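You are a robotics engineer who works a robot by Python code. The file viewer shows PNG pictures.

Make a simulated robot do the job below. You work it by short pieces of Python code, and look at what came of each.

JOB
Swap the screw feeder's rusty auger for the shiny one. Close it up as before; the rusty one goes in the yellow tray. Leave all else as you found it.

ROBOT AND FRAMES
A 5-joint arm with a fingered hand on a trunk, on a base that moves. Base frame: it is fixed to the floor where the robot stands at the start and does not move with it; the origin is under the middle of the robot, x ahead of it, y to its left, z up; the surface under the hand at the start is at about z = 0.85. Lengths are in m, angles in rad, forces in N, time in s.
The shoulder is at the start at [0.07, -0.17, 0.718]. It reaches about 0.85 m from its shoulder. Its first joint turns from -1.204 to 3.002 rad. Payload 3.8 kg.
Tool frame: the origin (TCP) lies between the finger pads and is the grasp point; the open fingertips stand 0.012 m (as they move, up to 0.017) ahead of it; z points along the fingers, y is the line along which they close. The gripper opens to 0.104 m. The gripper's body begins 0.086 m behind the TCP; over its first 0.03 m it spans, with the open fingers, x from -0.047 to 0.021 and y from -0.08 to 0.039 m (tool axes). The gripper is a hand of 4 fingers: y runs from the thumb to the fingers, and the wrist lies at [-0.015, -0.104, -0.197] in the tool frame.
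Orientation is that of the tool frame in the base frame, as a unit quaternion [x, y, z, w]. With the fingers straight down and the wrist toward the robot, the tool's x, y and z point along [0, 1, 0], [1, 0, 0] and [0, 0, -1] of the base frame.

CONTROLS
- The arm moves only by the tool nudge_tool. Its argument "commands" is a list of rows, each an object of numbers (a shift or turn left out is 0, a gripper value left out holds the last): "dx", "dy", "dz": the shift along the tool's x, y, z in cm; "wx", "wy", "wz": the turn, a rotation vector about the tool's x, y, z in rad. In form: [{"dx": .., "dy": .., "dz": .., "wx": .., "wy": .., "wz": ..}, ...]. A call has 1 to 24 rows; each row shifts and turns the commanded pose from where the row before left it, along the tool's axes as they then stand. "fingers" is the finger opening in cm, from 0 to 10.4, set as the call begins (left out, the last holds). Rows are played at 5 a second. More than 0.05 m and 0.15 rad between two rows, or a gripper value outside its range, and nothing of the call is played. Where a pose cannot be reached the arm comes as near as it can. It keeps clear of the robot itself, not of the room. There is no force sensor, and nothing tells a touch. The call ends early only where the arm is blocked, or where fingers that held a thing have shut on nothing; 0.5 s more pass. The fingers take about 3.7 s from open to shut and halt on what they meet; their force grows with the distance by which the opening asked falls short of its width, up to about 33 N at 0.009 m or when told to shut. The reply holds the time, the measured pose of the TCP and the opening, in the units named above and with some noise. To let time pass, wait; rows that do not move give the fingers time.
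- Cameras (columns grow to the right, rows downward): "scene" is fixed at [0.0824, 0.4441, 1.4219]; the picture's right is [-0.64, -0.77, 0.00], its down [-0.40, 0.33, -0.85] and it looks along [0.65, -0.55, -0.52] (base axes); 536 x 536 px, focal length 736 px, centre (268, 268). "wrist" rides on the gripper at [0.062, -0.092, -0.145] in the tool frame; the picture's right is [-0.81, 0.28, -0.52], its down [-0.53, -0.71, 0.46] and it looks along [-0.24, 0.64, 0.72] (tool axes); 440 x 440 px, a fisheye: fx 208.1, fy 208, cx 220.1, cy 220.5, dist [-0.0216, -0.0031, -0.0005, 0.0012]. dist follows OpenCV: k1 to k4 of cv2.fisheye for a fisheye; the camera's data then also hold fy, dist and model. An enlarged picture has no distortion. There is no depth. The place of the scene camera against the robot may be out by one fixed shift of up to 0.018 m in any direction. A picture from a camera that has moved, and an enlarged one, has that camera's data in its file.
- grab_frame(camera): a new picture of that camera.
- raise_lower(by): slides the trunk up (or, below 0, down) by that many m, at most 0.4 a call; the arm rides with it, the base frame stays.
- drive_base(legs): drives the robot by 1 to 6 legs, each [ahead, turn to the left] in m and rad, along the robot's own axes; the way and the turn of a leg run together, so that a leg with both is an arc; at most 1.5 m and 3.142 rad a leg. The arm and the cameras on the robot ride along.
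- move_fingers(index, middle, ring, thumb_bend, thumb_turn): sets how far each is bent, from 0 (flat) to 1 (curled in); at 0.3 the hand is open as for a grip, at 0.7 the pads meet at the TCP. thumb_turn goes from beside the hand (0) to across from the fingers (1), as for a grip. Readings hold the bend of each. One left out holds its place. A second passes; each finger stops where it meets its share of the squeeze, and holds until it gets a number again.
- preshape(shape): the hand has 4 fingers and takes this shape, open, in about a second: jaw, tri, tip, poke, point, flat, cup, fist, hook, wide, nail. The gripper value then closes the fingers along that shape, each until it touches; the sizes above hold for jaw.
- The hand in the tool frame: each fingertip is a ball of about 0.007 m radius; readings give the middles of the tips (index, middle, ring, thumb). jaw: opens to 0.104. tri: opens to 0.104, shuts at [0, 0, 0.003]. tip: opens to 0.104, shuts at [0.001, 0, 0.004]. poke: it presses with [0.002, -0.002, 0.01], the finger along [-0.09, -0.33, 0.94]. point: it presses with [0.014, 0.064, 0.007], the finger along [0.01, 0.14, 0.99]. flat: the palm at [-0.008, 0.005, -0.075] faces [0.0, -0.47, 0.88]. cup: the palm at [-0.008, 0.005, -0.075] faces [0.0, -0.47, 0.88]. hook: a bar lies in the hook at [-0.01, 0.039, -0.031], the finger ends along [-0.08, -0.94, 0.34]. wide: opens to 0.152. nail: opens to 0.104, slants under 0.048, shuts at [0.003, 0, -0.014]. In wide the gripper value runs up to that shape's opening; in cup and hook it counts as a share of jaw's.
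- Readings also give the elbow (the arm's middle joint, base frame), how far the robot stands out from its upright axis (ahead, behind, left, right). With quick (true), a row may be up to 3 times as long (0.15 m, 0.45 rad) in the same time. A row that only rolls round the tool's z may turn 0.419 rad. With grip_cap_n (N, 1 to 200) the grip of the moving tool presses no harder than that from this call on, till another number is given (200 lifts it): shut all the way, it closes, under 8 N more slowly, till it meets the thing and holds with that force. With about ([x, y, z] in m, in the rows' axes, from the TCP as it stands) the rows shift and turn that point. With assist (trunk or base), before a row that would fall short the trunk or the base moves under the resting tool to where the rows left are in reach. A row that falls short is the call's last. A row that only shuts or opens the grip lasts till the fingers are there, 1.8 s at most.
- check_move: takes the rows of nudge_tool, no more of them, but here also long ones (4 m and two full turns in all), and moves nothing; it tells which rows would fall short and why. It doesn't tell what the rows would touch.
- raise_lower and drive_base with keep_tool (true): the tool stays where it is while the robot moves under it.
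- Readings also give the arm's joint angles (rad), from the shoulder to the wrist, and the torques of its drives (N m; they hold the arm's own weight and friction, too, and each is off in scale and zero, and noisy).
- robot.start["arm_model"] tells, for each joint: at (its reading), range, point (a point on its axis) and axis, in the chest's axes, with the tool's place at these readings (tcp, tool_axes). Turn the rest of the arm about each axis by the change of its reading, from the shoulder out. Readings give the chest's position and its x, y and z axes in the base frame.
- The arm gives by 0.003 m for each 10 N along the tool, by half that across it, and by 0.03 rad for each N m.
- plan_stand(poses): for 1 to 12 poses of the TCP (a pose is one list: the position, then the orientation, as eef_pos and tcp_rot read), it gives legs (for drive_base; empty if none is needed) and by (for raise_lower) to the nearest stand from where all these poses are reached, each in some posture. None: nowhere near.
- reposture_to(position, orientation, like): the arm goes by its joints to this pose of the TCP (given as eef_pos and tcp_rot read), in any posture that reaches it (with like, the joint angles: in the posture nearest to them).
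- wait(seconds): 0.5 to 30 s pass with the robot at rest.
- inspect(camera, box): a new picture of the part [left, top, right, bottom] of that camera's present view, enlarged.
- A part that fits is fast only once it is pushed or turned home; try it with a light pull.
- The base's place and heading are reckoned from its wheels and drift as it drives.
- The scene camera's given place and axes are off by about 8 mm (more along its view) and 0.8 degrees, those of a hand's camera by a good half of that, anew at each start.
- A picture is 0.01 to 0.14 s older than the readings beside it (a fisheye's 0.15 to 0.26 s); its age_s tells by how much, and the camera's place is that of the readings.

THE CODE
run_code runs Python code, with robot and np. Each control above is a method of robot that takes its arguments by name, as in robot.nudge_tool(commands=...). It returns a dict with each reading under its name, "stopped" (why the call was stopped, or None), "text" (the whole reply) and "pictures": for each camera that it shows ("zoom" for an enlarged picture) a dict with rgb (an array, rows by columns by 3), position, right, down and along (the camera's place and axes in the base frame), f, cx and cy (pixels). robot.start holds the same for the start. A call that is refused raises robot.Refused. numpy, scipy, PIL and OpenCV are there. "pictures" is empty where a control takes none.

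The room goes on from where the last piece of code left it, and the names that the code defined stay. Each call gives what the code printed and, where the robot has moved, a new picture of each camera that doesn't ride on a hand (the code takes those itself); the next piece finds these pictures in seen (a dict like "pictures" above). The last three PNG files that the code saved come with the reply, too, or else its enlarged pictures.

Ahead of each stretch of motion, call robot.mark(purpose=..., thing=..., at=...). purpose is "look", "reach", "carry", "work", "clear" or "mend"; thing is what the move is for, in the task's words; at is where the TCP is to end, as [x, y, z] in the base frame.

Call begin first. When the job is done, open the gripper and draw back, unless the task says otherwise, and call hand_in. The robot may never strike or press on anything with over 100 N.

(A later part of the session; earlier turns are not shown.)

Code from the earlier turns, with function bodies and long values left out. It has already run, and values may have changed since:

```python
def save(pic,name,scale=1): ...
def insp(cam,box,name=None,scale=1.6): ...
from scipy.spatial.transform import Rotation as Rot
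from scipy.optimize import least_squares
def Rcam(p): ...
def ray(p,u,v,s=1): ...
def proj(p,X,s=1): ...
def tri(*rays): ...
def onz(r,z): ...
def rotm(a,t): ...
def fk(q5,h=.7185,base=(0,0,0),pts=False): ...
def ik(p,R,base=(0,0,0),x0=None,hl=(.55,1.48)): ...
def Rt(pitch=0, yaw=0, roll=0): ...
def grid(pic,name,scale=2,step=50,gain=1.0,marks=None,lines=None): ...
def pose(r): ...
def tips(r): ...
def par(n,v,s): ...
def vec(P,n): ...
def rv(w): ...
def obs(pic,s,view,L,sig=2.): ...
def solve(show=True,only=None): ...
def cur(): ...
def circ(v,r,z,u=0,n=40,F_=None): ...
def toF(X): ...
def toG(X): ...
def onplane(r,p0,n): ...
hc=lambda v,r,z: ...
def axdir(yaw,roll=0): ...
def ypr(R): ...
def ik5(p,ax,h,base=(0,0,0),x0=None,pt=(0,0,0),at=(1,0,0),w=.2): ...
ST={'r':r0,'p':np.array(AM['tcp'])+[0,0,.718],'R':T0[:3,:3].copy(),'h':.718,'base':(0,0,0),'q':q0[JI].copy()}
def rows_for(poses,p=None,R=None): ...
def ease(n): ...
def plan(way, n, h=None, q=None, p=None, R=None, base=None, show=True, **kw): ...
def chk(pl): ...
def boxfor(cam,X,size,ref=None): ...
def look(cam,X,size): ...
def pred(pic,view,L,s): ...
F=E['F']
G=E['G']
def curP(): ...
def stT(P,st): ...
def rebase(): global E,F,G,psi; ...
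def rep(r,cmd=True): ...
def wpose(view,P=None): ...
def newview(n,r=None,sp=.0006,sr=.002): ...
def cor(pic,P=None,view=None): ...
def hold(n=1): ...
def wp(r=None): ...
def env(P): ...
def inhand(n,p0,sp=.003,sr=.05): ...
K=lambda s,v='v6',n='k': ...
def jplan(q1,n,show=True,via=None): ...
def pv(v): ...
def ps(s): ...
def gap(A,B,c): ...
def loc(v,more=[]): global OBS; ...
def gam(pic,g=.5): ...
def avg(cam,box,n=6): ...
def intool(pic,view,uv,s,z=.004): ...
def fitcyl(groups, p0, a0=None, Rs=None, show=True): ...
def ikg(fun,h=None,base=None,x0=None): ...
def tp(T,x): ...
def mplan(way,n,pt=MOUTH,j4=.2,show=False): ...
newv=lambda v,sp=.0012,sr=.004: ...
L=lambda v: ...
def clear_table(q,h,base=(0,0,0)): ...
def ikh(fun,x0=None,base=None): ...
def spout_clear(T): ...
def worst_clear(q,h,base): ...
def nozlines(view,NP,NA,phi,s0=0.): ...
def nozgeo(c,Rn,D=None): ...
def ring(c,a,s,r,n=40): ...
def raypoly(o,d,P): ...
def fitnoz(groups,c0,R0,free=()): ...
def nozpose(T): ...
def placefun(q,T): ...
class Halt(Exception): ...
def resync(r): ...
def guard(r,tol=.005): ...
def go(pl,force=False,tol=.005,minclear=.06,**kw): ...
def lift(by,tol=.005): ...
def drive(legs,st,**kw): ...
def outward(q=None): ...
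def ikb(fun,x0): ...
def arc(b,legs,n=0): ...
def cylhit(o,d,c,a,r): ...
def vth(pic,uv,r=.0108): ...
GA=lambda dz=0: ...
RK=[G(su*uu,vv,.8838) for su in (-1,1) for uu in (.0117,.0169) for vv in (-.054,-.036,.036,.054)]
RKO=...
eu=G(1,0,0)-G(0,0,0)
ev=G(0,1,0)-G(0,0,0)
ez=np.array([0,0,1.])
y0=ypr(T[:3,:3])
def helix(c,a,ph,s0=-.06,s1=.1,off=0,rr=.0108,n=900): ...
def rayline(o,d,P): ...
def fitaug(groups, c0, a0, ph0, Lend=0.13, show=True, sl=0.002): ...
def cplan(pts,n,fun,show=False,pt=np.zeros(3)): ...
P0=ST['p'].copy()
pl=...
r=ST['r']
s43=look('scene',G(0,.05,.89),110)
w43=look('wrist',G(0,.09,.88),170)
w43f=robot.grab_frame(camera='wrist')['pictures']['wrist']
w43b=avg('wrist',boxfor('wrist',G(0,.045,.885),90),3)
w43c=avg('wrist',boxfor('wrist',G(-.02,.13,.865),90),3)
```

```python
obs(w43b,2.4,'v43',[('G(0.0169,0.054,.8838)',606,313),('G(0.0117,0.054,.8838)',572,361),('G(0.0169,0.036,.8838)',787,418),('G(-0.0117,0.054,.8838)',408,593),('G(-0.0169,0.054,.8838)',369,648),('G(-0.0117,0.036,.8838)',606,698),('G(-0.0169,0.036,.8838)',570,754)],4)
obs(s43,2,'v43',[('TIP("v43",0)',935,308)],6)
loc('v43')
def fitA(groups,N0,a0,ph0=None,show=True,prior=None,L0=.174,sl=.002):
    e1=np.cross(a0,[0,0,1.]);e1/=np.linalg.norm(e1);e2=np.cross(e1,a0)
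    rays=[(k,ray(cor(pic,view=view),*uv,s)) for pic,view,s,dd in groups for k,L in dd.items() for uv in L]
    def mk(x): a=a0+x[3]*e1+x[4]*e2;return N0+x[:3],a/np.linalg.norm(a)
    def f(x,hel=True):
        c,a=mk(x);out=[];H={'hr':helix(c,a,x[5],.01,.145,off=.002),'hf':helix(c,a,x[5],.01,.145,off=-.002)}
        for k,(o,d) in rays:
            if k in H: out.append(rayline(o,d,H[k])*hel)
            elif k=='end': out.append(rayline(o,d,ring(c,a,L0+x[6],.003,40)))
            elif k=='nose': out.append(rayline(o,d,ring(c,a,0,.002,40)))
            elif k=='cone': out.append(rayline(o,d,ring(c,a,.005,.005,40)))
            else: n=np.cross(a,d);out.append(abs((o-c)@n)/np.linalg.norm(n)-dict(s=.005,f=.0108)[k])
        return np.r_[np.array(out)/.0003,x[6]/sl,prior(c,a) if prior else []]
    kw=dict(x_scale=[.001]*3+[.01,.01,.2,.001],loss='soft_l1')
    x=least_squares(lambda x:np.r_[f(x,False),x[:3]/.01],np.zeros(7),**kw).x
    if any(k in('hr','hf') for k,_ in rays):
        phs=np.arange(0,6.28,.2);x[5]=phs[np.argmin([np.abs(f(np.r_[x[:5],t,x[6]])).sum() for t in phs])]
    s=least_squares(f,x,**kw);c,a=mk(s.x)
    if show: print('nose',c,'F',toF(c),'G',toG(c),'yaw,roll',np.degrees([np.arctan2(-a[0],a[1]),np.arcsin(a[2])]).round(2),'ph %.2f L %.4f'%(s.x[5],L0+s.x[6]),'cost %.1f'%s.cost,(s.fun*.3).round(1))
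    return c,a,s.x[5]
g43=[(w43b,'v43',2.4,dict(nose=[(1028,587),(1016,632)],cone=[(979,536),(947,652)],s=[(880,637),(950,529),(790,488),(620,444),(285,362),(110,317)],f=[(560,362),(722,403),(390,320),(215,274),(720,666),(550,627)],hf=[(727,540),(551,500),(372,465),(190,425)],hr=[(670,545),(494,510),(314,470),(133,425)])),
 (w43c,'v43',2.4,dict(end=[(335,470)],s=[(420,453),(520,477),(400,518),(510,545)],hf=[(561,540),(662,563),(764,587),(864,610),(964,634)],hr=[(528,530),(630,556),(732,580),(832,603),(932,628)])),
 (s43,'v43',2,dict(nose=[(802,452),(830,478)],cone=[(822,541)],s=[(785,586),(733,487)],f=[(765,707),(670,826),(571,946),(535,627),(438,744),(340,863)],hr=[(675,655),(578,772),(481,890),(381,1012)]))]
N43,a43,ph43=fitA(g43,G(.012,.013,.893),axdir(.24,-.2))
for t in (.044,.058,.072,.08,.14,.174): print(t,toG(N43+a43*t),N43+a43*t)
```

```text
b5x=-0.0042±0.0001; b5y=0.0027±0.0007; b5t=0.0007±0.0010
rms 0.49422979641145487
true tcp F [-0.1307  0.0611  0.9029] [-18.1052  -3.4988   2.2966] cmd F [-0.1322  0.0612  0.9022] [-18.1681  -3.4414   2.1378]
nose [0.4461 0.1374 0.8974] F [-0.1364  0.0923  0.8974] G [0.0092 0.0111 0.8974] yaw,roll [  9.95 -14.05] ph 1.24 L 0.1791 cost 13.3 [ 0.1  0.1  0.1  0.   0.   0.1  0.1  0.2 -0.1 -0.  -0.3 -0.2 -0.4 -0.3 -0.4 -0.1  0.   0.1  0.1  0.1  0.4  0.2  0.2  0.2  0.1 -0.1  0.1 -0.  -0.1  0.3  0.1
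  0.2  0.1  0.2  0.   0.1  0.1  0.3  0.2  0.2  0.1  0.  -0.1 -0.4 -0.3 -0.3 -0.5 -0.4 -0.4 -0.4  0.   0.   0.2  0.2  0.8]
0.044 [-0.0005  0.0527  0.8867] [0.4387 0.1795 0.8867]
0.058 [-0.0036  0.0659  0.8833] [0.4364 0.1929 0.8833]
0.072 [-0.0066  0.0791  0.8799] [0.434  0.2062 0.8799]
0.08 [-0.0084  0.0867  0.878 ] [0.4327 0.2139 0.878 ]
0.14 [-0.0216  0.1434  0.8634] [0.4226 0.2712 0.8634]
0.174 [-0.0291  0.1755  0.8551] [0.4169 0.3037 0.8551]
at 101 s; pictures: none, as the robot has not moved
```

```python
AP=np.array([0,0,.0038]);GP=N43+a43*.059
for ro in (-14,-10):
 for pit in (-25,-15,-5,5):
  for j4 in (.08,.28):
    q,h,b,f=ikb(lambda q,T,h,b:np.r_[tp(T,AP)-GP,.2*Rot.from_matrix(T[:3,:3]@Rt(np.radians(pit),np.radians(9.95),np.radians(ro)).T).as_rotvec(),.05*(q[1]+.28),.05*(q[2]-j4)],np.r_[2.2,-.28,.3,-1.8,.3,.7,-.15,.1,.05])
    print(ro,pit,b,q,round(h,3),np.abs(f[:6]).max().round(4),'clr %.3f'%worst_clear(q,h,b))
```

```text
-14 -25 [-0.0933  0.5051 -0.495 ] [ 2.085  -0.28    0.08   -1.8573 -0.4291] 0.791 0.0 clr 0.190
-14 -25 [-0.0667  0.551  -0.5841] [ 1.9905 -0.28    0.28   -1.9554 -0.5097] 0.791 0.0 clr 0.188
-14 -15 [-0.1448  0.3536 -0.2478] [ 2.1996 -0.28    0.08   -1.8376 -0.2055] 0.73 0.0 clr 0.190
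-14 -15 [-0.1262  0.3713 -0.2866] [ 2.1415 -0.28    0.28   -1.9757 -0.238 ] 0.712 0.0 clr 0.183
-14 -5 [-0.1584  0.2813 -0.1384] [ 2.2874 -0.28    0.08   -1.7684 -0.1144] 0.679 0.0 clr 0.191
-14 -5 [-0.172   0.3236 -0.212 ] [ 2.1426 -0.28    0.28   -1.817  -0.1733] 0.7 0.0 clr 0.198
-14 5 [-0.2148  0.2707 -0.132 ] [ 2.2311 -0.28    0.08   -1.5419 -0.1094] 0.686 0.0 clr 0.209
-14 5 [-0.1986  0.2817 -0.155 ] [ 2.1745 -0.28    0.28   -1.6837 -0.1281] 0.668 0.0 clr 0.204
-10 -25 [-0.1278  0.2986 -0.1542] [ 2.1597 -0.28    0.08   -1.9968 -0.0941] 0.756 0.0 clr 0.174
-10 -25 [-0.1257  0.4206 -0.3601] [ 1.9804 -0.28    0.28   -1.9971 -0.2805] 0.798 0.0 clr 0.191
-10 -15 [-0.1927  0.3065 -0.1734] [ 2.0732 -0.28    0.08   -1.7372 -0.1072] 0.795 0.0 clr 0.207
-10 -15 [-0.1786  0.332  -0.2192] [ 2.0088 -0.28    0.28   -1.8696 -0.1481] 0.779 0.0 clr 0.202
-10 -5 [-0.1566  0.2138 -0.0233] [ 2.2985 -0.2715  0.08   -1.8029  0.0093] 0.675 0.0 clr 0.184
-10 -5 [-0.1627  0.2395 -0.0809] [ 2.1843 -0.28    0.28   -1.8833 -0.0275] 0.684 0.0 clr 0.188
-10 5 [-0.1595  0.1868  0.0036] [ 2.3689 -0.2788  0.0801 -1.7013  0.0359] 0.628 0.0 clr 0.187
-10 5 [-0.2074  0.2255 -0.0916] [ 2.1513 -0.2989  0.2814 -1.6768 -0.0176] 0.682 0.0001 clr 0.204
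at 101 s; pictures: none, as the robot has not moved
```

```python
GP=N43+a43*.0712
for bt in (.27,.29,.31,.34):
  for j4 in (.08,.14,.28):
    b=(ST['base'][0],ST['base'][1],bt)
    q,h,f=ikh(lambda q,T:np.r_[tp(T,AP)-GP,.2*(T[:3,1]@a43),.05*(q[2]-j4),.002*(T[:3,2]@a43),.003*(q[3]+1.9)],x0=np.r_[1.95,-.28,.27,-1.95,.43,.83],base=b);T=fk(q,h,b)
    print(bt,q,round(h,3),np.abs(f[:4]).max().round(4),np.degrees(ypr(T[:3,:3])).round(1),'mis %.1f'%np.degrees(np.arcsin(T[:3,2]@a43)),'clr %.3f'%worst_clear(q,h,b))
print()
for mis in (10,):
 at=np.array([np.cos(np.radians(mis)),0,np.sin(np.radians(mis))])
 for bt in (.15,.18,.22,.27):
  for j4 in (.28,.45,.6):
    b=(ST['base'][0],ST['base'][1],bt)
    q,h,f=ikh(lambda q,T:np.r_[tp(T,AP)-G(0,.004,.888),.2*((T[:3,:3]@at)@eu),.05*(q[2]-j4),.02*(T[:3,:3]@at)[2],.0005*(q[3]+1.9)],x0=np.r_[1.95,-.28,.27,-1.95,.43,.83],base=b);T=fk(q,h,b)
    print(bt,q,round(h,3),np.abs(f[:4]).max().round(4),np.degrees(ypr(T[:3,:3])).round(1),'tilt %.1f'%np.degrees(np.arcsin((T[:3,:3]@at)[2])),'clr %.3f'%worst_clear(q,h,b))
```

```text
0.27 [ 1.89   -0.2814  0.0802 -1.7826  0.4966] 0.897 0.0 [-25.8   2.8   0.4] mis 16.0 clr 0.201
0.27 [ 1.8542 -0.2784  0.1401 -1.8188  0.5029] 0.9 0.0 [-26.6   2.4   0.7] mis 16.5 clr 0.201
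0.27 [ 1.7464 -0.2719  0.2799 -1.8906  0.5225] 0.923 0.0 [-29.2   1.1   1.4] mis 17.7 clr 0.203
0.29 [ 1.8765 -0.259   0.0802 -1.7987  0.5016] 0.903 0.0 [-27.4   2.4   0.2] mis 16.1 clr 0.200
0.29 [ 1.8357 -0.2561  0.1401 -1.8341  0.5085] 0.91 0.0 [-28.5   1.9   0.4] mis 16.5 clr 0.201
0.29 [ 1.7027 -0.2491  0.2799 -1.898   0.5306] 0.948 0.0 [-32.1   0.5   0.7] mis 17.5 clr 0.207
0.31 [ 1.8606 -0.2363  0.0802 -1.814   0.5066] 0.911 0.0 [-29.2   2.   -0.1] mis 16.1 clr 0.200
0.31 [ 1.8134 -0.2335  0.1401 -1.8479  0.5139] 0.922 0.0 [-30.5   1.5   0. ] mis 16.4 clr 0.201
0.31 [ 1.6622 -0.2262  0.2799 -1.9016  0.5362] 0.971 0.0 [-34.5  -0.    0.1] mis 17.3 clr 0.211
0.34 [ 1.8312 -0.2021  0.0801 -1.8347  0.5137] 0.927 0.0 [-32.    1.3  -0.6] mis 15.9 clr 0.200
0.34 [ 1.7732 -0.1993  0.14   -1.8646  0.5212] 0.943 0.0 [-33.6   0.8  -0.7] mis 16.1 clr 0.203
0.34 [ 1.6112 -0.192   0.2799 -1.9038  0.5404] 0.999 0.0 [-37.4  -0.5  -0.8] mis 16.8 clr 0.215

0.15 [ 2.1789 -0.2661  0.28   -1.7978  0.5352] 0.677 0.0 [-0.4 -3.3 10. ] tilt -0.0 clr 0.181
0.15 [ 2.0521 -0.2661  0.45   -1.917   0.5437] 0.708 0.0 [-5.  -4.1 10. ] tilt 0.0 clr 0.169
0.15 [ 1.9459 -0.2664  0.599  -1.9971  0.5526] 0.732 0.0 [-7.6 -4.5 10.6] tilt 0.7 clr 0.156
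0.18 [ 2.167  -0.2367  0.28   -1.8324  0.5363] 0.684 0.0 [-3.1 -3.7 10. ] tilt -0.0 clr 0.178
0.18 [ 2.0459 -0.2362  0.45   -1.9455  0.5439] 0.712 0.0 [-7.  -4.4  9.9] tilt 0.0 clr 0.166
0.18 [ 1.9769 -0.2339  0.5976 -1.9971  0.5528] 0.713 0.0 [-6.  -4.2 11.7] tilt 1.8 clr 0.153
0.22 [ 2.1523 -0.1966  0.28   -1.8768  0.538 ] 0.693 0.0 [-6.6 -4.3  9.9] tilt -0.0 clr 0.175
0.22 [ 2.0385 -0.1957  0.45   -1.9826  0.5442] 0.717 0.0 [-9.7 -4.9  9.9] tilt 0.0 clr 0.162
0.22 [ 2.0131 -0.191   0.5957 -1.9971  0.5549] 0.691 0.0001 [-4.4 -3.9 13.3] tilt 3.3 clr 0.149
0.27 [ 2.1357 -0.1451  0.28   -1.9299  0.54  ] 0.704 0.0 [-10.8  -5.    9.8] tilt 0.0 clr 0.170
0.27 [ 2.0673 -0.1423  0.448  -1.9971  0.5458] 0.699 0.0 [-9.4 -4.8 11.3] tilt 1.5 clr 0.157
0.27 [ 2.053  -0.1378  0.5931 -1.9971  0.5599] 0.666 0.0001 [-2.8 -3.6 15.3] tilt 5.4 clr 0.145
at 101 s; pictures: none, as the robot has not moved
```

```python
at=np.array([np.cos(np.radians(16.3)),0,np.sin(np.radians(16.3))])
for bt in (.14,.15,.16):
  b=(ST['base'][0],ST['base'][1],bt)
  for hh in (.70,.75,.8,.85,.9):
    q,f=ikg(lambda q,T:np.r_[tp(T,AP)-G(0,.0,.897),.2*((T[:3,:3]@at)@eu),.002*(q[2]-.25)],x0=np.r_[1.95,-.28,.27,-1.95,.43],base=b,h=hh);T=fk(q,hh,b)
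    print('lay',bt,q,hh,np.abs(f[:4]).max().round(4),np.degrees(ypr(T[:3,:3])).round(1),'tilt %.1f'%np.degrees(np.arcsin((T[:3,:3]@at)[2])))
  for j4 in (.14,.26):
    q,h,f=ikh(lambda q,T:np.r_[tp(T,AP)-G(0,-.014,.8858),.2*(T[:3,0]-ev),.05*(q[2]-j4)],x0=np.r_[1.95,-.28,.27,-1.95,.43,.83],base=b);T=fk(q,h,b)
    print('  regrip',bt,q,round(h,3),np.abs(f[:6]).max().round(4),np.degrees(ypr(T[:3,:3])).round(1))
```

```text
lay 0.14 [ 2.1735 -0.2736  0.25   -1.8038  0.53  ] 0.7 0.0 [-2.5 -3.9  8.7] tilt -7.6
lay 0.14 [ 2.095  -0.2796  0.25   -1.8695  0.5491] 0.75 0.0 [-10.3  -6.1   6.4] tilt -9.7
lay 0.14 [ 2.0109 -0.2837  0.25   -1.9182  0.572 ] 0.8 0.0 [-17.5  -8.1   4.1] tilt -11.4
lay 0.14 [ 1.923  -0.2858  0.25   -1.949   0.5961] 0.85 0.0 [-23.9  -9.9   2.1] tilt -12.8
lay 0.14 [ 1.8332 -0.2859  0.25   -1.9608  0.6188] 0.9 0.0 [-29.3 -11.3   0.3] tilt -13.9
  regrip 0.14 [ 1.9998 -0.2732  0.14   -1.8943  0.4583] 0.825 0.0 [-22.3  -3.2  -0. ]
  regrip 0.14 [ 1.8917 -0.2699  0.26   -1.9692  0.4596] 0.853 0.0 [-26.1  -3.2   0. ]
lay 0.15 [ 2.173  -0.2633  0.25   -1.8119  0.5319] 0.7 0.0 [-3.  -4.   8.9] tilt -7.4
lay 0.15 [ 2.0943 -0.2691  0.25   -1.8777  0.5507] 0.75 0.0 [-10.9  -6.3   6.5] tilt -9.5
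lay 0.15 [ 2.01   -0.2731  0.25   -1.9265  0.5733] 0.8 0.0 [-18.   -8.3   4.2] tilt -11.3
lay 0.15 [ 1.9221 -0.2751  0.25   -1.9573  0.5972] 0.85 0.0 [-24.4 -10.    2. ] tilt -12.8
lay 0.15 [ 1.8323 -0.2751  0.25   -1.9691  0.62  ] 0.9 0.0 [-29.8 -11.5   0.2] tilt -13.9
  regrip 0.15 [ 1.9968 -0.2624  0.14   -1.9028  0.4575] 0.826 0.0 [-22.9  -3.2  -0. ]
  regrip 0.15 [ 1.8927 -0.2591  0.26   -1.9769  0.4588] 0.852 0.0 [-26.4  -3.2   0. ]
lay 0.16 [ 2.1725 -0.253   0.25   -1.82    0.5338] 0.7 0.0 [-3.5 -4.2  9. ] tilt -7.2
lay 0.16 [ 2.0936 -0.2586  0.25   -1.8859  0.5522] 0.75 0.0 [-11.4  -6.4   6.6] tilt -9.4
lay 0.16 [ 2.0092 -0.2624  0.25   -1.9348  0.5746] 0.8 0.0 [-18.6  -8.4   4.2] tilt -11.3
lay 0.16 [ 1.9211 -0.2643  0.2501 -1.9656  0.5984] 0.85 0.0 [-24.9 -10.2   2. ] tilt -12.8
lay 0.16 [ 1.8314 -0.2642  0.25   -1.9775  0.6212] 0.9 0.0 [-30.3 -11.6   0. ] tilt -14.0
  regrip 0.16 [ 1.9941 -0.2515  0.14   -1.9112  0.4567] 0.827 0.0 [-23.6  -3.2  -0. ]
  regrip 0.16 [ 1.8936 -0.2483  0.26   -1.9847  0.4579] 0.851 0.0 [-26.8  -3.2   0. ]
at 101 s; pictures: none, as the robot has not moved
```

```python
robot.mark(purpose='mend',thing='shiny auger',at=[float(x) for x in GP+.004*ez])
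r=lift(.10)
r=drive([[0,.277-ST['base'][2]]],'b6')
pickf=lambda q,T:np.r_[tp(T,AP)-GP,.2*(T[:3,1]@a43),.01*(q[2]-.13)]
q,f=ikg(pickf,h=ST['h']-.033,x0=np.r_[1.86,-.28,.14,-1.82,.5]);print(q,f)
pl=jplan(q,8);r=go(pl,fingers=4.0);print(r['fingertips'])
newview('v44');newv('v44');p,R=wpose('v44')
s44=look('scene',GP+.025*ez,110);w44=look('wrist',N43+a43*.09,150);w44a=look('wrist',F(-.03,.17,.9),150)
E=cur()
def augl(N,a,ph): return [helix(N,a,ph,.014,.141,off=.002),helix(N,a,ph,.014,.141,off=-.002),[N+a*t for t in np.linspace(0,.176,12)]]
grid(cor(gam(s44,.8)),'a.png',2,marks=[E['TIP']('v44',i) for i in (0,1,3)]+RK);grid(cor(gam(w44,.8)),'b.png',2.4,marks=RK,lines=augl(N43,a43,ph43)[1:])
pred(s44,'v44',[f'TIP("v44",{i})' for i in (0,1,3)],2);pred(w44,'v44',[f'G({a[0]},{a[1]},.8838)' for a,u,v in RKO[:8]],2.4)
```

```text
t 102.3 stop None | tcp [0.4489 0.1058 1.0029] F [-0.1318  0.0609  1.0029] pyr [-18.14  -3.43   2.24] | err mm [ 0.3 -0.3  0.7] deg [ 0.1  -0.03  0.01]
   q [ 1.951 -0.295  0.265 -1.888  0.456] chest [-0.1759, 0.0133, 0.9315] h 0.9308 gap 0.0 tq [17.56  1.94  0.94  6.63 -0.07  0.08 -0.02]
t 103.6 stop None | tcp [0.4228 0.2177 1.0022] F [-0.1642  0.1711  1.0022] pyr [-18.2    6.73   2.31] | err mm [ 0.5  0.8 -0. ] deg [ 0.16  0.05 -0.13]
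   q [ 1.955 -0.295  0.26  -1.885  0.456] chest [-0.1759, 0.0132, 0.9315] h 0.9308 gap 0.0 tq [17.34  1.74  1.06  6.5  -0.04  0.14 -0.02]
   odo [-0.1759  0.0132  0.277 ] [-0.1755, 0.014, 0.275]
[ 1.8628 -0.2708  0.13   -1.8188  0.5026] [-0. -0. -0. -0.  0.]
  [0.424  0.2162 0.9952] [-18.9   6.5   2.1] [ 1.9454 -0.293   0.2509 -1.8813  0.4599] tab 0.289
  [0.4262 0.215  0.9851] [-19.9   6.    1.9] [ 1.9347 -0.2901  0.2352 -1.8731  0.4655] tab 0.284
  [0.4286 0.2136 0.9729] [-21.1   5.3   1.7] [ 1.9218 -0.2866  0.2164 -1.8634  0.4721] tab 0.279
  [0.4309 0.2119 0.9597] [-22.4   4.6   1.5] [ 1.9079 -0.2829  0.196  -1.8529  0.4793] tab 0.273
  [0.4328 0.2101 0.9465] [-23.7   3.9   1.3] [ 1.894  -0.2792  0.1756 -1.8424  0.4865] tab 0.266
  [0.4343 0.2083 0.9341] [-24.9   3.3   1. ] [ 1.8811 -0.2757  0.1568 -1.8326  0.4931] tab 0.259
  [0.4353 0.2067 0.9238] [-25.9   2.8   0.8] [ 1.8704 -0.2729  0.1411 -1.8245  0.4987] tab 0.253
  [0.4359 0.2055 0.9165] [-26.6   2.4   0.6] [ 1.8628 -0.2708  0.13   -1.8188  0.5026] tab 0.249
t 105.6 stop None | tcp [0.4367 0.2076 0.9168] F [-0.1497  0.1619  0.9168] pyr [-26.64   2.37   0.72] | err mm [0.8 2.1 0.3] deg [ 0.1   0.   -0.06]
   q [ 1.862 -0.271  0.131 -1.819  0.503] chest [-0.1761, 0.0133, 0.9315] h 0.9308 gap 0.0401 tq [18.78  0.33  0.78  6.42 -0.1   0.15 -0.01]
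   elbow clear 0.249
[[0.0092, 0.0266, 0.0036], [-0.0086, 0.0271, 0.0045], [-0.0249, -0.0072, -0.0558], [-0.0001, -0.0277, 0.0032]]
[('TIP("v44",0)', 264, 802), ('TIP("v44",1)', 419, 702), ('TIP("v44",3)', 696, 884)]
[('G(0.0169,0.054,.8838)', 873, 491), ('G(0.0117,0.054,.8838)', 858, 516), ('G(0.0169,0.036,.8838)', 949, 550), ('G(0.0117,0.036,.8838)', 934, 575), ('G(-0.0117,0.054,.8838)', 783, 633), ('G(-0.0169,0.054,.8838)', 766, 660), ('G(-0.0117,0.036,.8838)', 863, 692), ('G(-0.0169,0.036,.8838)', 847, 719)]
at 106 s; pictures: scene, a.png, b.png
```

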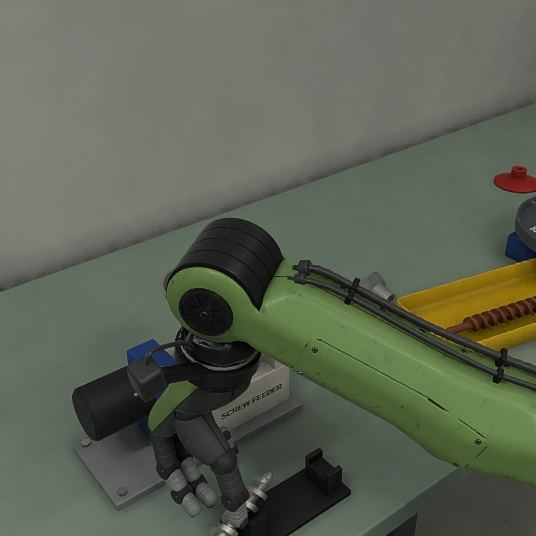

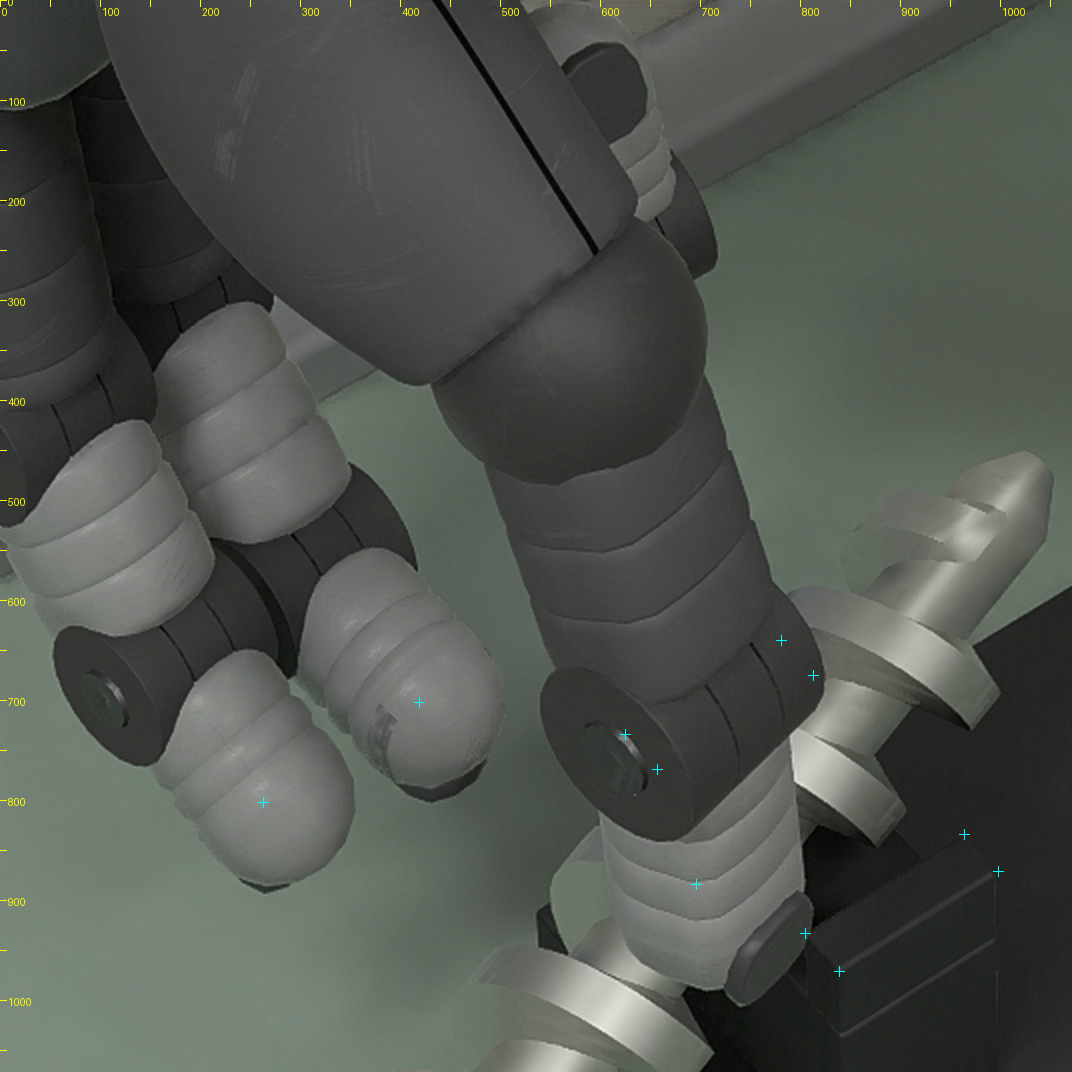

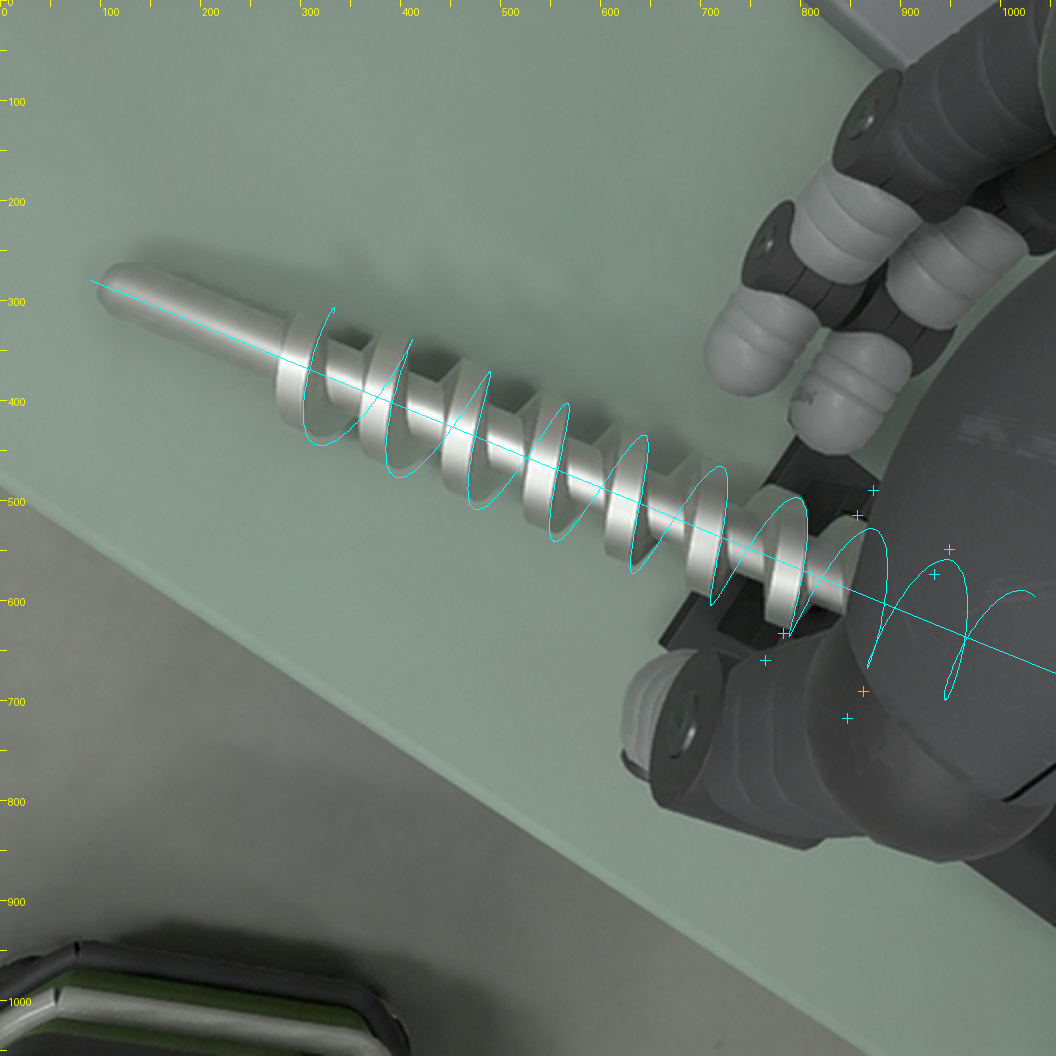

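```python
obs(s44,2,'v44',[('TIP("v44",0)',272,802),('TIP("v44",1)',421,703),('TIP("v44",3)',704,888)],6)
r=lift(-.033)
newview('v45');newv('v45');p,R=wpose('v45')
s45=look('scene',GP+.025*ez,110);w45=look('wrist',N43+a43*.10,150)
E=cur()
grid(cor(gam(s45,.8)),'a.png',2,marks=[E['TIP']('v45',i) for i in (0,1,3)]+RK);grid(cor(gam(w45,.8)),'b.png',2.4,marks=RK,lines=augl(N43,a43,ph43)[1:])
pred(s45,'v45',[f'TIP("v45",{i})' for i in (0,1,3)],2);print(R.T@(GP-p),R.T@a43)
```

```text
t 106.6 stop None | tcp [0.4359 0.2057 0.8841] F [-0.1504  0.1599  0.8841] pyr [-26.64   2.37   0.72] | err mm [0.  0.2 0.6] deg [ 0.1   0.   -0.06]
   q [ 1.868 -0.271  0.127 -1.819  0.503] chest [-0.1772, 0.0153, 0.8969] h 0.8978 gap 0.0401 tq [17.78  1.39  0.94  6.62 -0.06  0.19 -0.05]
[('TIP("v45",0)', 309, 1037), ('TIP("v45",1)', 459, 936), ('TIP("v45",3)', 732, 1132)]
[-0.0002  0.0003  0.0043] [ 0.9585 -0.0001  0.2851]
at 107 s; pictures: scene, a.png, b.png
```

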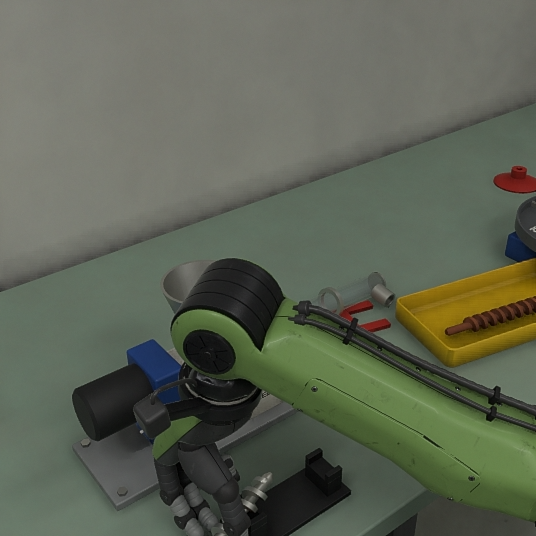

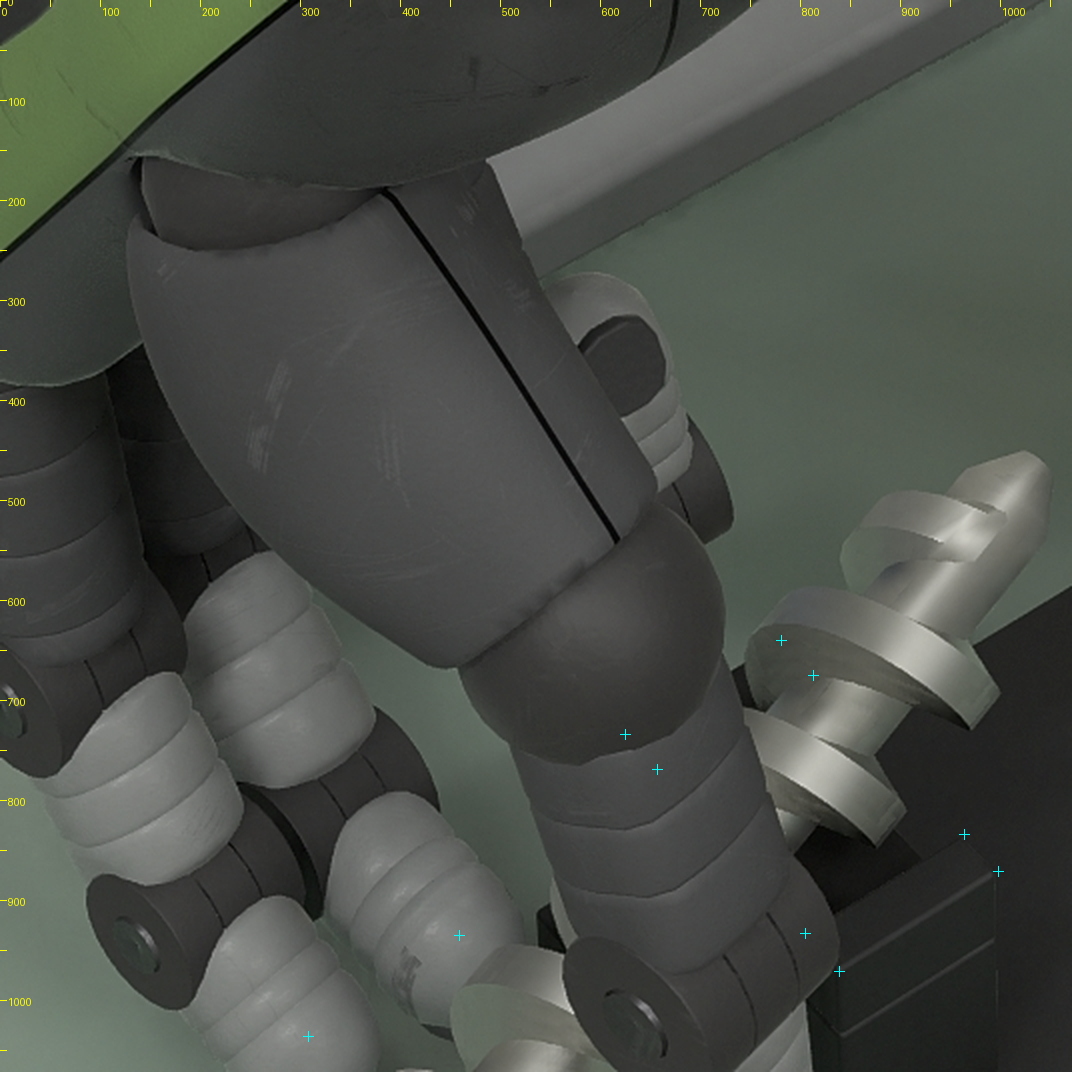

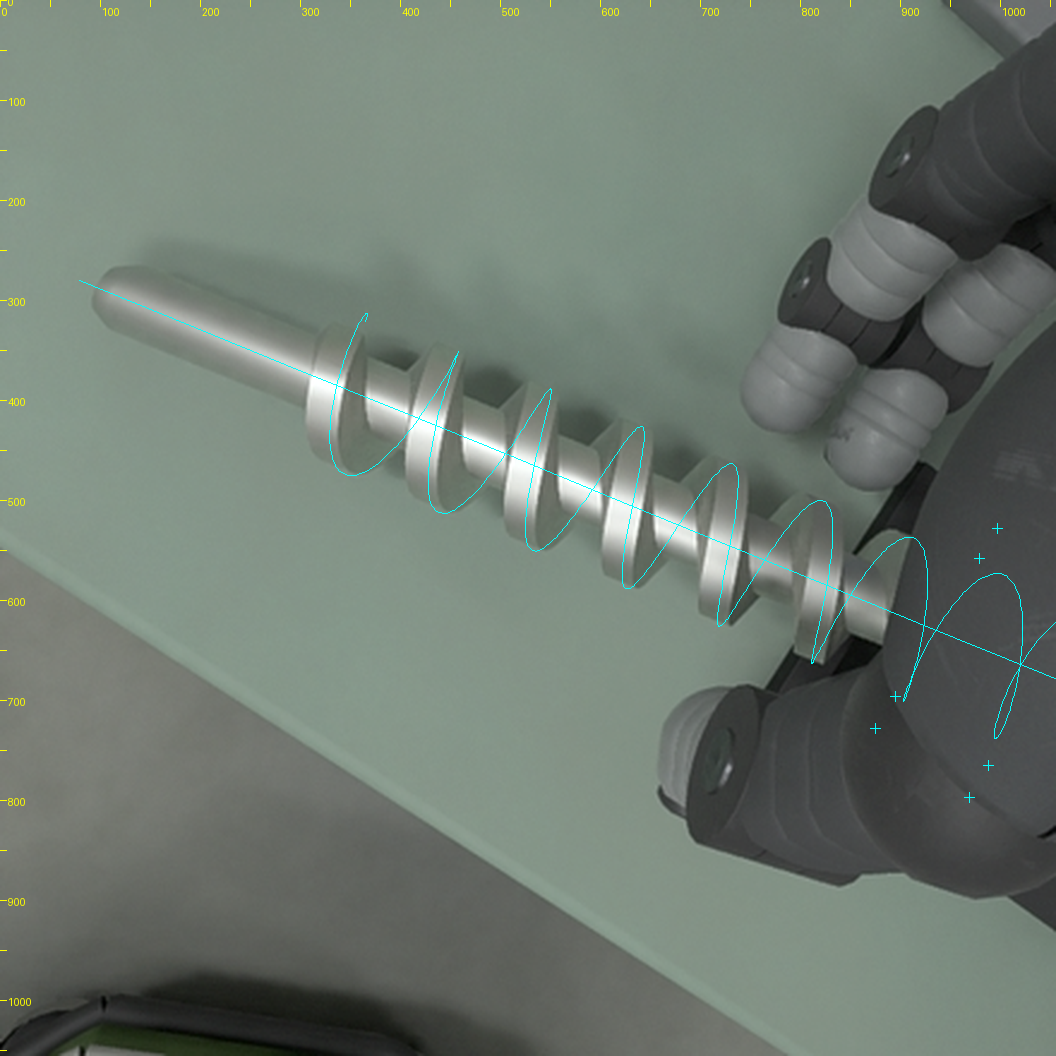

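```python
r=go(hold(1),fingers=0,grip_cap_n=14);print(r['fingertips'],r['bend'])
newview('v46');newv('v46');p,R=wpose('v46')
s46=look('scene',GP+.025*ez,110);w46=look('wrist',N43+a43*.10,150)
E=cur()
grid(cor(gam(s46,.8)),'a.png',2,marks=[E['TIP']('v46',i) for i in (0,1,3)]+RK);grid(cor(gam(w46,.8)),'b.png',2.4,marks=RK,lines=augl(N43,a43,ph43)[1:])
```

```text
t 108.5 stop None | tcp [0.4358 0.2063 0.8822] F [-0.1505  0.1605  0.8822] pyr [-26.64   2.37   0.72] | err mm [-0.1  0.8 -1.3] deg [ 0.1   0.   -0.06]
   q [ 1.866 -0.271  0.127 -1.819  0.503] chest [-0.177, 0.0153, 0.8969] h 0.8978 gap 0.0155 tq [18.85  0.92  0.85  6.26 -0.09  0.16  0.04]
   elbow clear 0.219
[[0.009, 0.0137, 0.0041], [-0.0079, 0.0145, 0.0035], [-0.0247, -0.0071, -0.0611], [-0.0004, -0.0153, 0.0033]] [0.65, 0.64, 0.98, 0.64, 1.0]
at 108 s; pictures: scene, a.png, b.png
```

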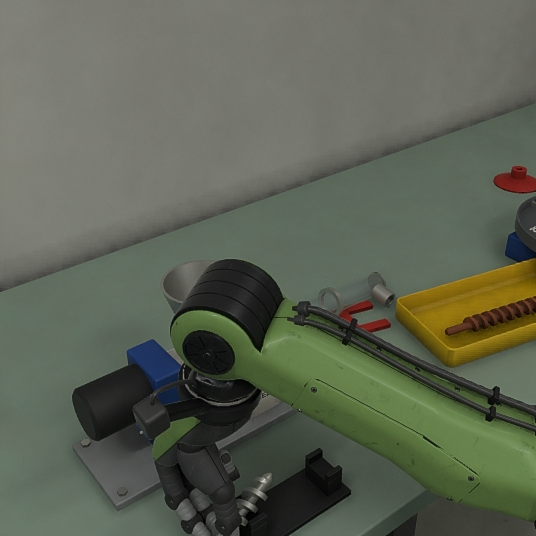

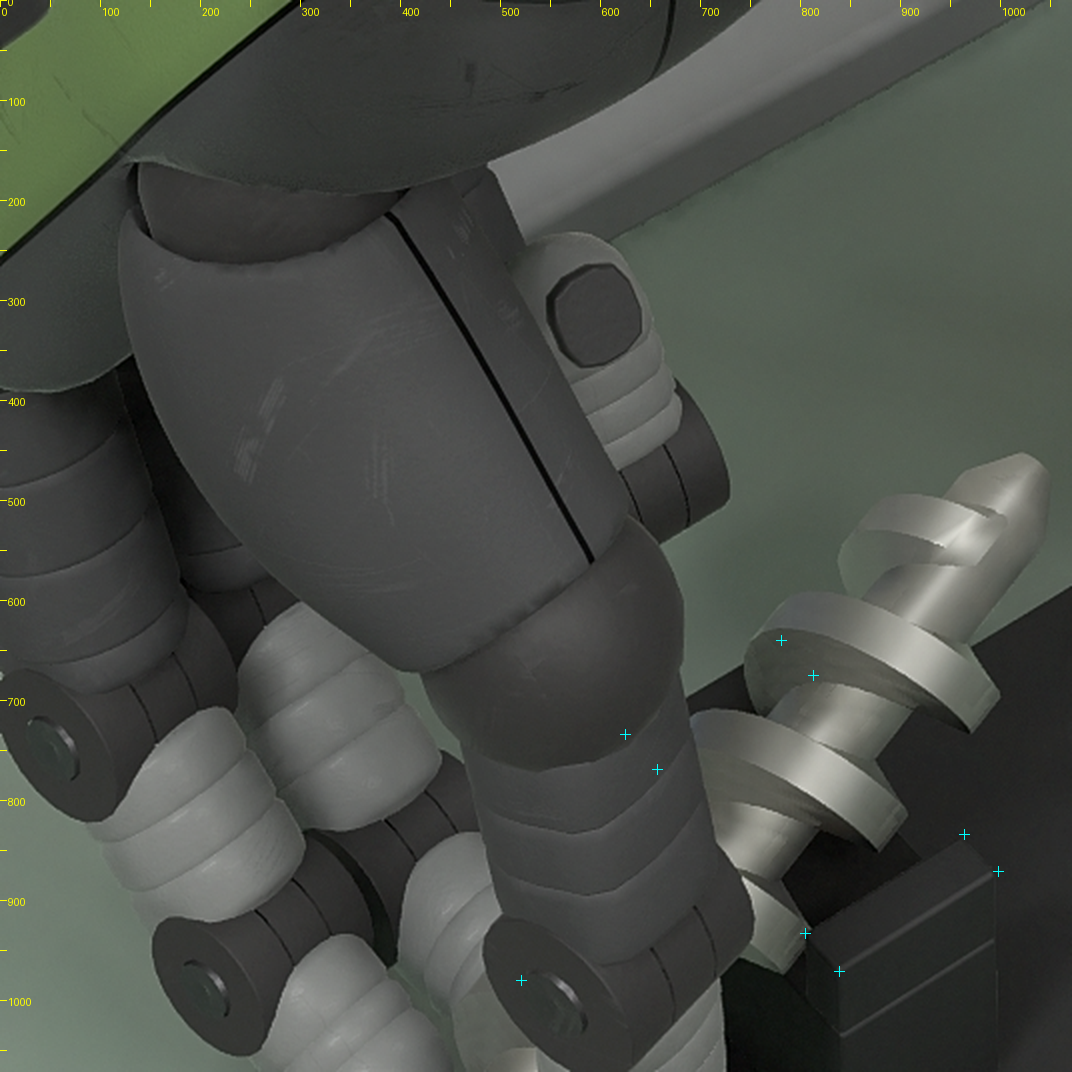

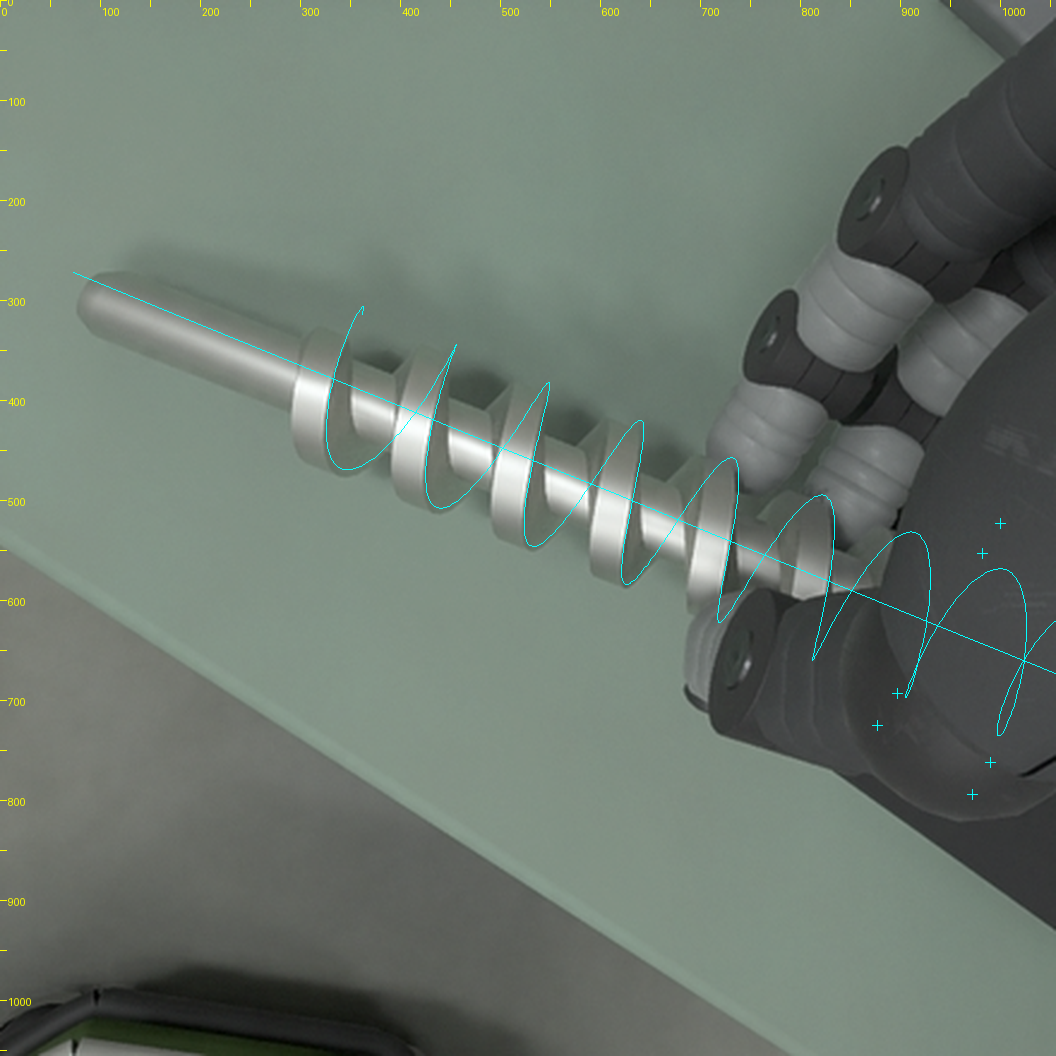

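```python
BH=boxfor('wrist',N43+a43*.10,150);w46=insp('wrist',BH)
r=lift(.006);print(r['fingertips'])
w47=insp('wrist',BH)
def blend(p1,p2,name,sc=2.4):
    a=np.asarray(p1['rgb'],float).mean(2);b=np.asarray(p2['rgb'],float).mean(2);b*=a.mean()/b.mean();q=dict(p1);q['rgb']=np.dstack([a,b,b])*1.3;grid(q,name,sc)
blend(w46,w47,'b.png')
```

```text
t 109.3 stop None | tcp [0.436  0.2063 0.8882] F [-0.1503  0.1605  0.8882] pyr [-26.64   2.37   0.72] | err mm [ 0.1  0.8 -1.3] deg [ 0.1   0.   -0.06]
   q [ 1.868 -0.271  0.12  -1.812  0.503] chest [-0.1751, 0.0141, 0.9034] h 0.9038 gap 0.0142 tq [19.94  0.92  0.48  7.83 -0.08 -0.03 -0.06]
[[0.0087, 0.0145, 0.0028], [-0.0087, 0.0142, 0.0054], [-0.0253, -0.0052, -0.0648], [0.0014, -0.0149, 0.0033]]
at 109 s; pictures: scene, b.png
```

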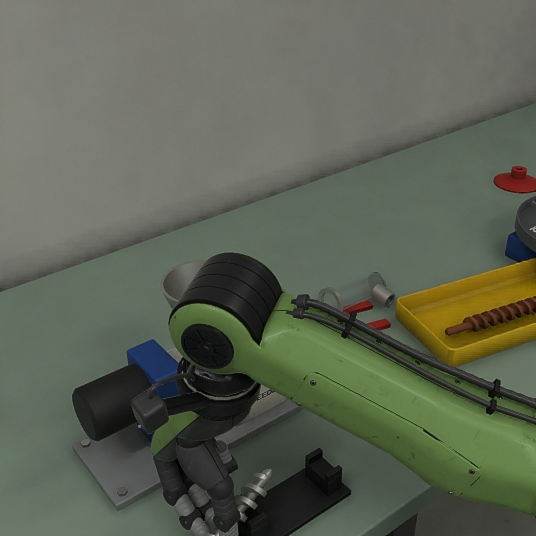

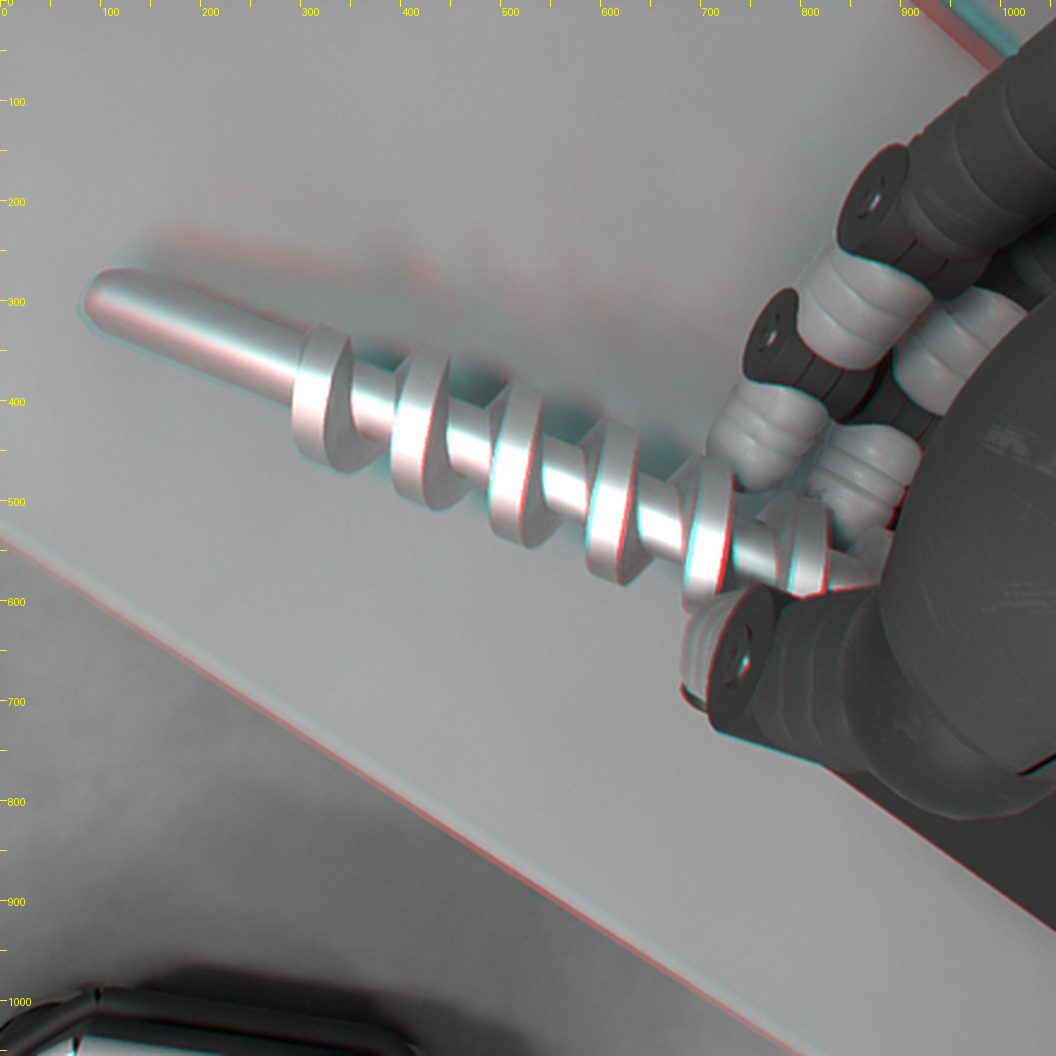

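```python
at=np.array([np.cos(np.radians(17)),0,np.sin(np.radians(17))]);AP2=np.array([0,0,.0045])
b=(ST['base'][0],ST['base'][1],.146)
q,f=ikg(lambda q,T:np.r_[tp(T,AP2)-G(0,.0015,.899),.2*((T[:3,:3]@at)@eu),.002*(q[2]-.14)],x0=np.r_[1.95,-.28,.14,-1.9,.55],base=b,h=.835);print(q,f)
pl=jplan(q,10)
d=pl['poses'][1][0]-ST['p'];print(d)
if np.hypot(*d[:2])<.0025:
    r=go(pl);r=drive([[0,.146-ST['base'][2]]],'b7');print(r['fingertips'])
    newview('v48');newv('v48');p,R=wpose('v48');w48=insp('wrist',BH);blend(w47,w48,'c.png')
    s48=look('scene',p+R@np.array([.01,0,0.005]),190);w48a=look('wrist',G(0,.02,.885),130);E=cur()
    grid(cor(gam(s48,.8)),'a.png',2,marks=[E['TIP']('v48',i) for i in (0,1,3)]);grid(cor(gam(w48a,.7)),'b.png',2.4,marks=RK)
    pred(w48a,'v48',[f'G({a[0]},{a[1]},.8838)' for a,u,v in RKO],2.4)
```

```text
[ 2.0069 -0.2855  0.14   -1.8812  0.5915] [-0. -0. -0.  0.  0.]
  [0.4351 0.2058 0.8949] [-26.3   2.1   0.7] [ 1.872  -0.2718  0.1306 -1.8228  0.5083] tab 0.228
  [0.4339 0.2062 0.9023] [-25.8   1.8   0.8] [ 1.8847 -0.2731  0.1315 -1.8283  0.5161] tab 0.233
  [0.4323 0.2066 0.9111] [-25.3   1.3   0.9] [ 1.9    -0.2746  0.1326 -1.8349  0.5255] tab 0.240
  [0.4304 0.2069 0.921 ] [-24.6   0.8   1.1] [ 1.917  -0.2764  0.1338 -1.8423  0.536 ] tab 0.247
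  [0.4283 0.2073 0.9312] [-24.    0.2   1.3] [ 1.9348 -0.2782  0.135  -1.85    0.5471] tab 0.255
  [0.426  0.2076 0.9414] [-23.3  -0.3   1.5] [ 1.9527 -0.28    0.1362 -1.8578  0.5581] tab 0.262
  [0.4236 0.2078 0.9511] [-22.7  -0.8   1.7] [ 1.9697 -0.2817  0.1374 -1.8651  0.5686] tab 0.269
  [0.4213 0.208  0.9597] [-22.1  -1.3   1.9] [ 1.985  -0.2833  0.1385 -1.8717  0.578 ] tab 0.275
  [0.4193 0.2081 0.9668] [-21.6  -1.6   2.1] [ 1.9976 -0.2846  0.1394 -1.8772  0.5858] tab 0.280
  [0.4179 0.2082 0.972 ] [-21.3  -1.9   2.2] [ 2.0069 -0.2855  0.14   -1.8812  0.5915] tab 0.283
[-0.002   0.0006  0.0128]
t 111.8 stop None | tcp [0.4186 0.2088 0.9715] F [-0.1678  0.162   0.9715] pyr [-21.32  -1.81   2.37] | err mm [ 0.7  0.6 -0.5] deg [0.19 0.01 0.11]
   q [ 1.993 -0.284  0.168 -1.895  0.588] chest [-0.1754, 0.0141, 0.9037] h 0.9038 gap 0.0143 tq [17.98  2.4   0.75  7.38 -0.06  0.19 -0.03]
   elbow clear 0.280
t 113.3 stop None | tcp [0.4388 0.1286 0.971 ] F [-0.1431  0.0831  0.971 ] pyr [-21.49  -9.84   2.43] | err mm [ 0.1  0.2 -1. ] deg [ 0.27  0.14 -0.32]
   q [ 2.002 -0.284  0.148 -1.885  0.597] chest [-0.1752, 0.0141, 0.9037] h 0.9038 gap 0.0142 tq [18.81  1.69  0.85  6.3  -0.09  0.33  0.01]
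   odo [-0.1752  0.0141  0.1445] [-0.1749, 0.0103, 0.145]
[[0.0087, 0.0145, 0.0028], [-0.0092, 0.014, 0.0047], [-0.0254, -0.0035, -0.0658], [-0.0003, -0.015, 0.0036]]
[('G(0.0169,0.054,.8838)', 444, 303), ('G(0.0117,0.054,.8838)', 430, 331), ('G(0.0169,0.036,.8838)', 541, 346), ('G(0.0117,0.036,.8838)', 529, 374), ('G(-0.0117,0.054,.8838)', 367, 461), ('G(-0.0169,0.054,.8838)', 353, 491), ('G(-0.0117,0.036,.8838)', 470, 503), ('G(-0.0169,0.036,.8838)', 457, 532), ('G(0.0169,-0.036,.8838)', 901, 505), ('G(0.0117,-0.036,.8838)', 891, 532), ('G(0.0169,-0.054,.8838)', 983, 541), ('G(0.0117,-0.054,.8838)', 975, 568), ('G(-0.0117,-0.036,.8838)', 847, 656), ('G(-0.0169,-0.036,.8838)', 837, 685), ('G(-0.0117,-0.054,.8838)', 933, 691), ('G(-0.0169,-0.054,.8838)', 924, 720)]
at 113 s; pictures: scene, c.png, a.png, b.png
```

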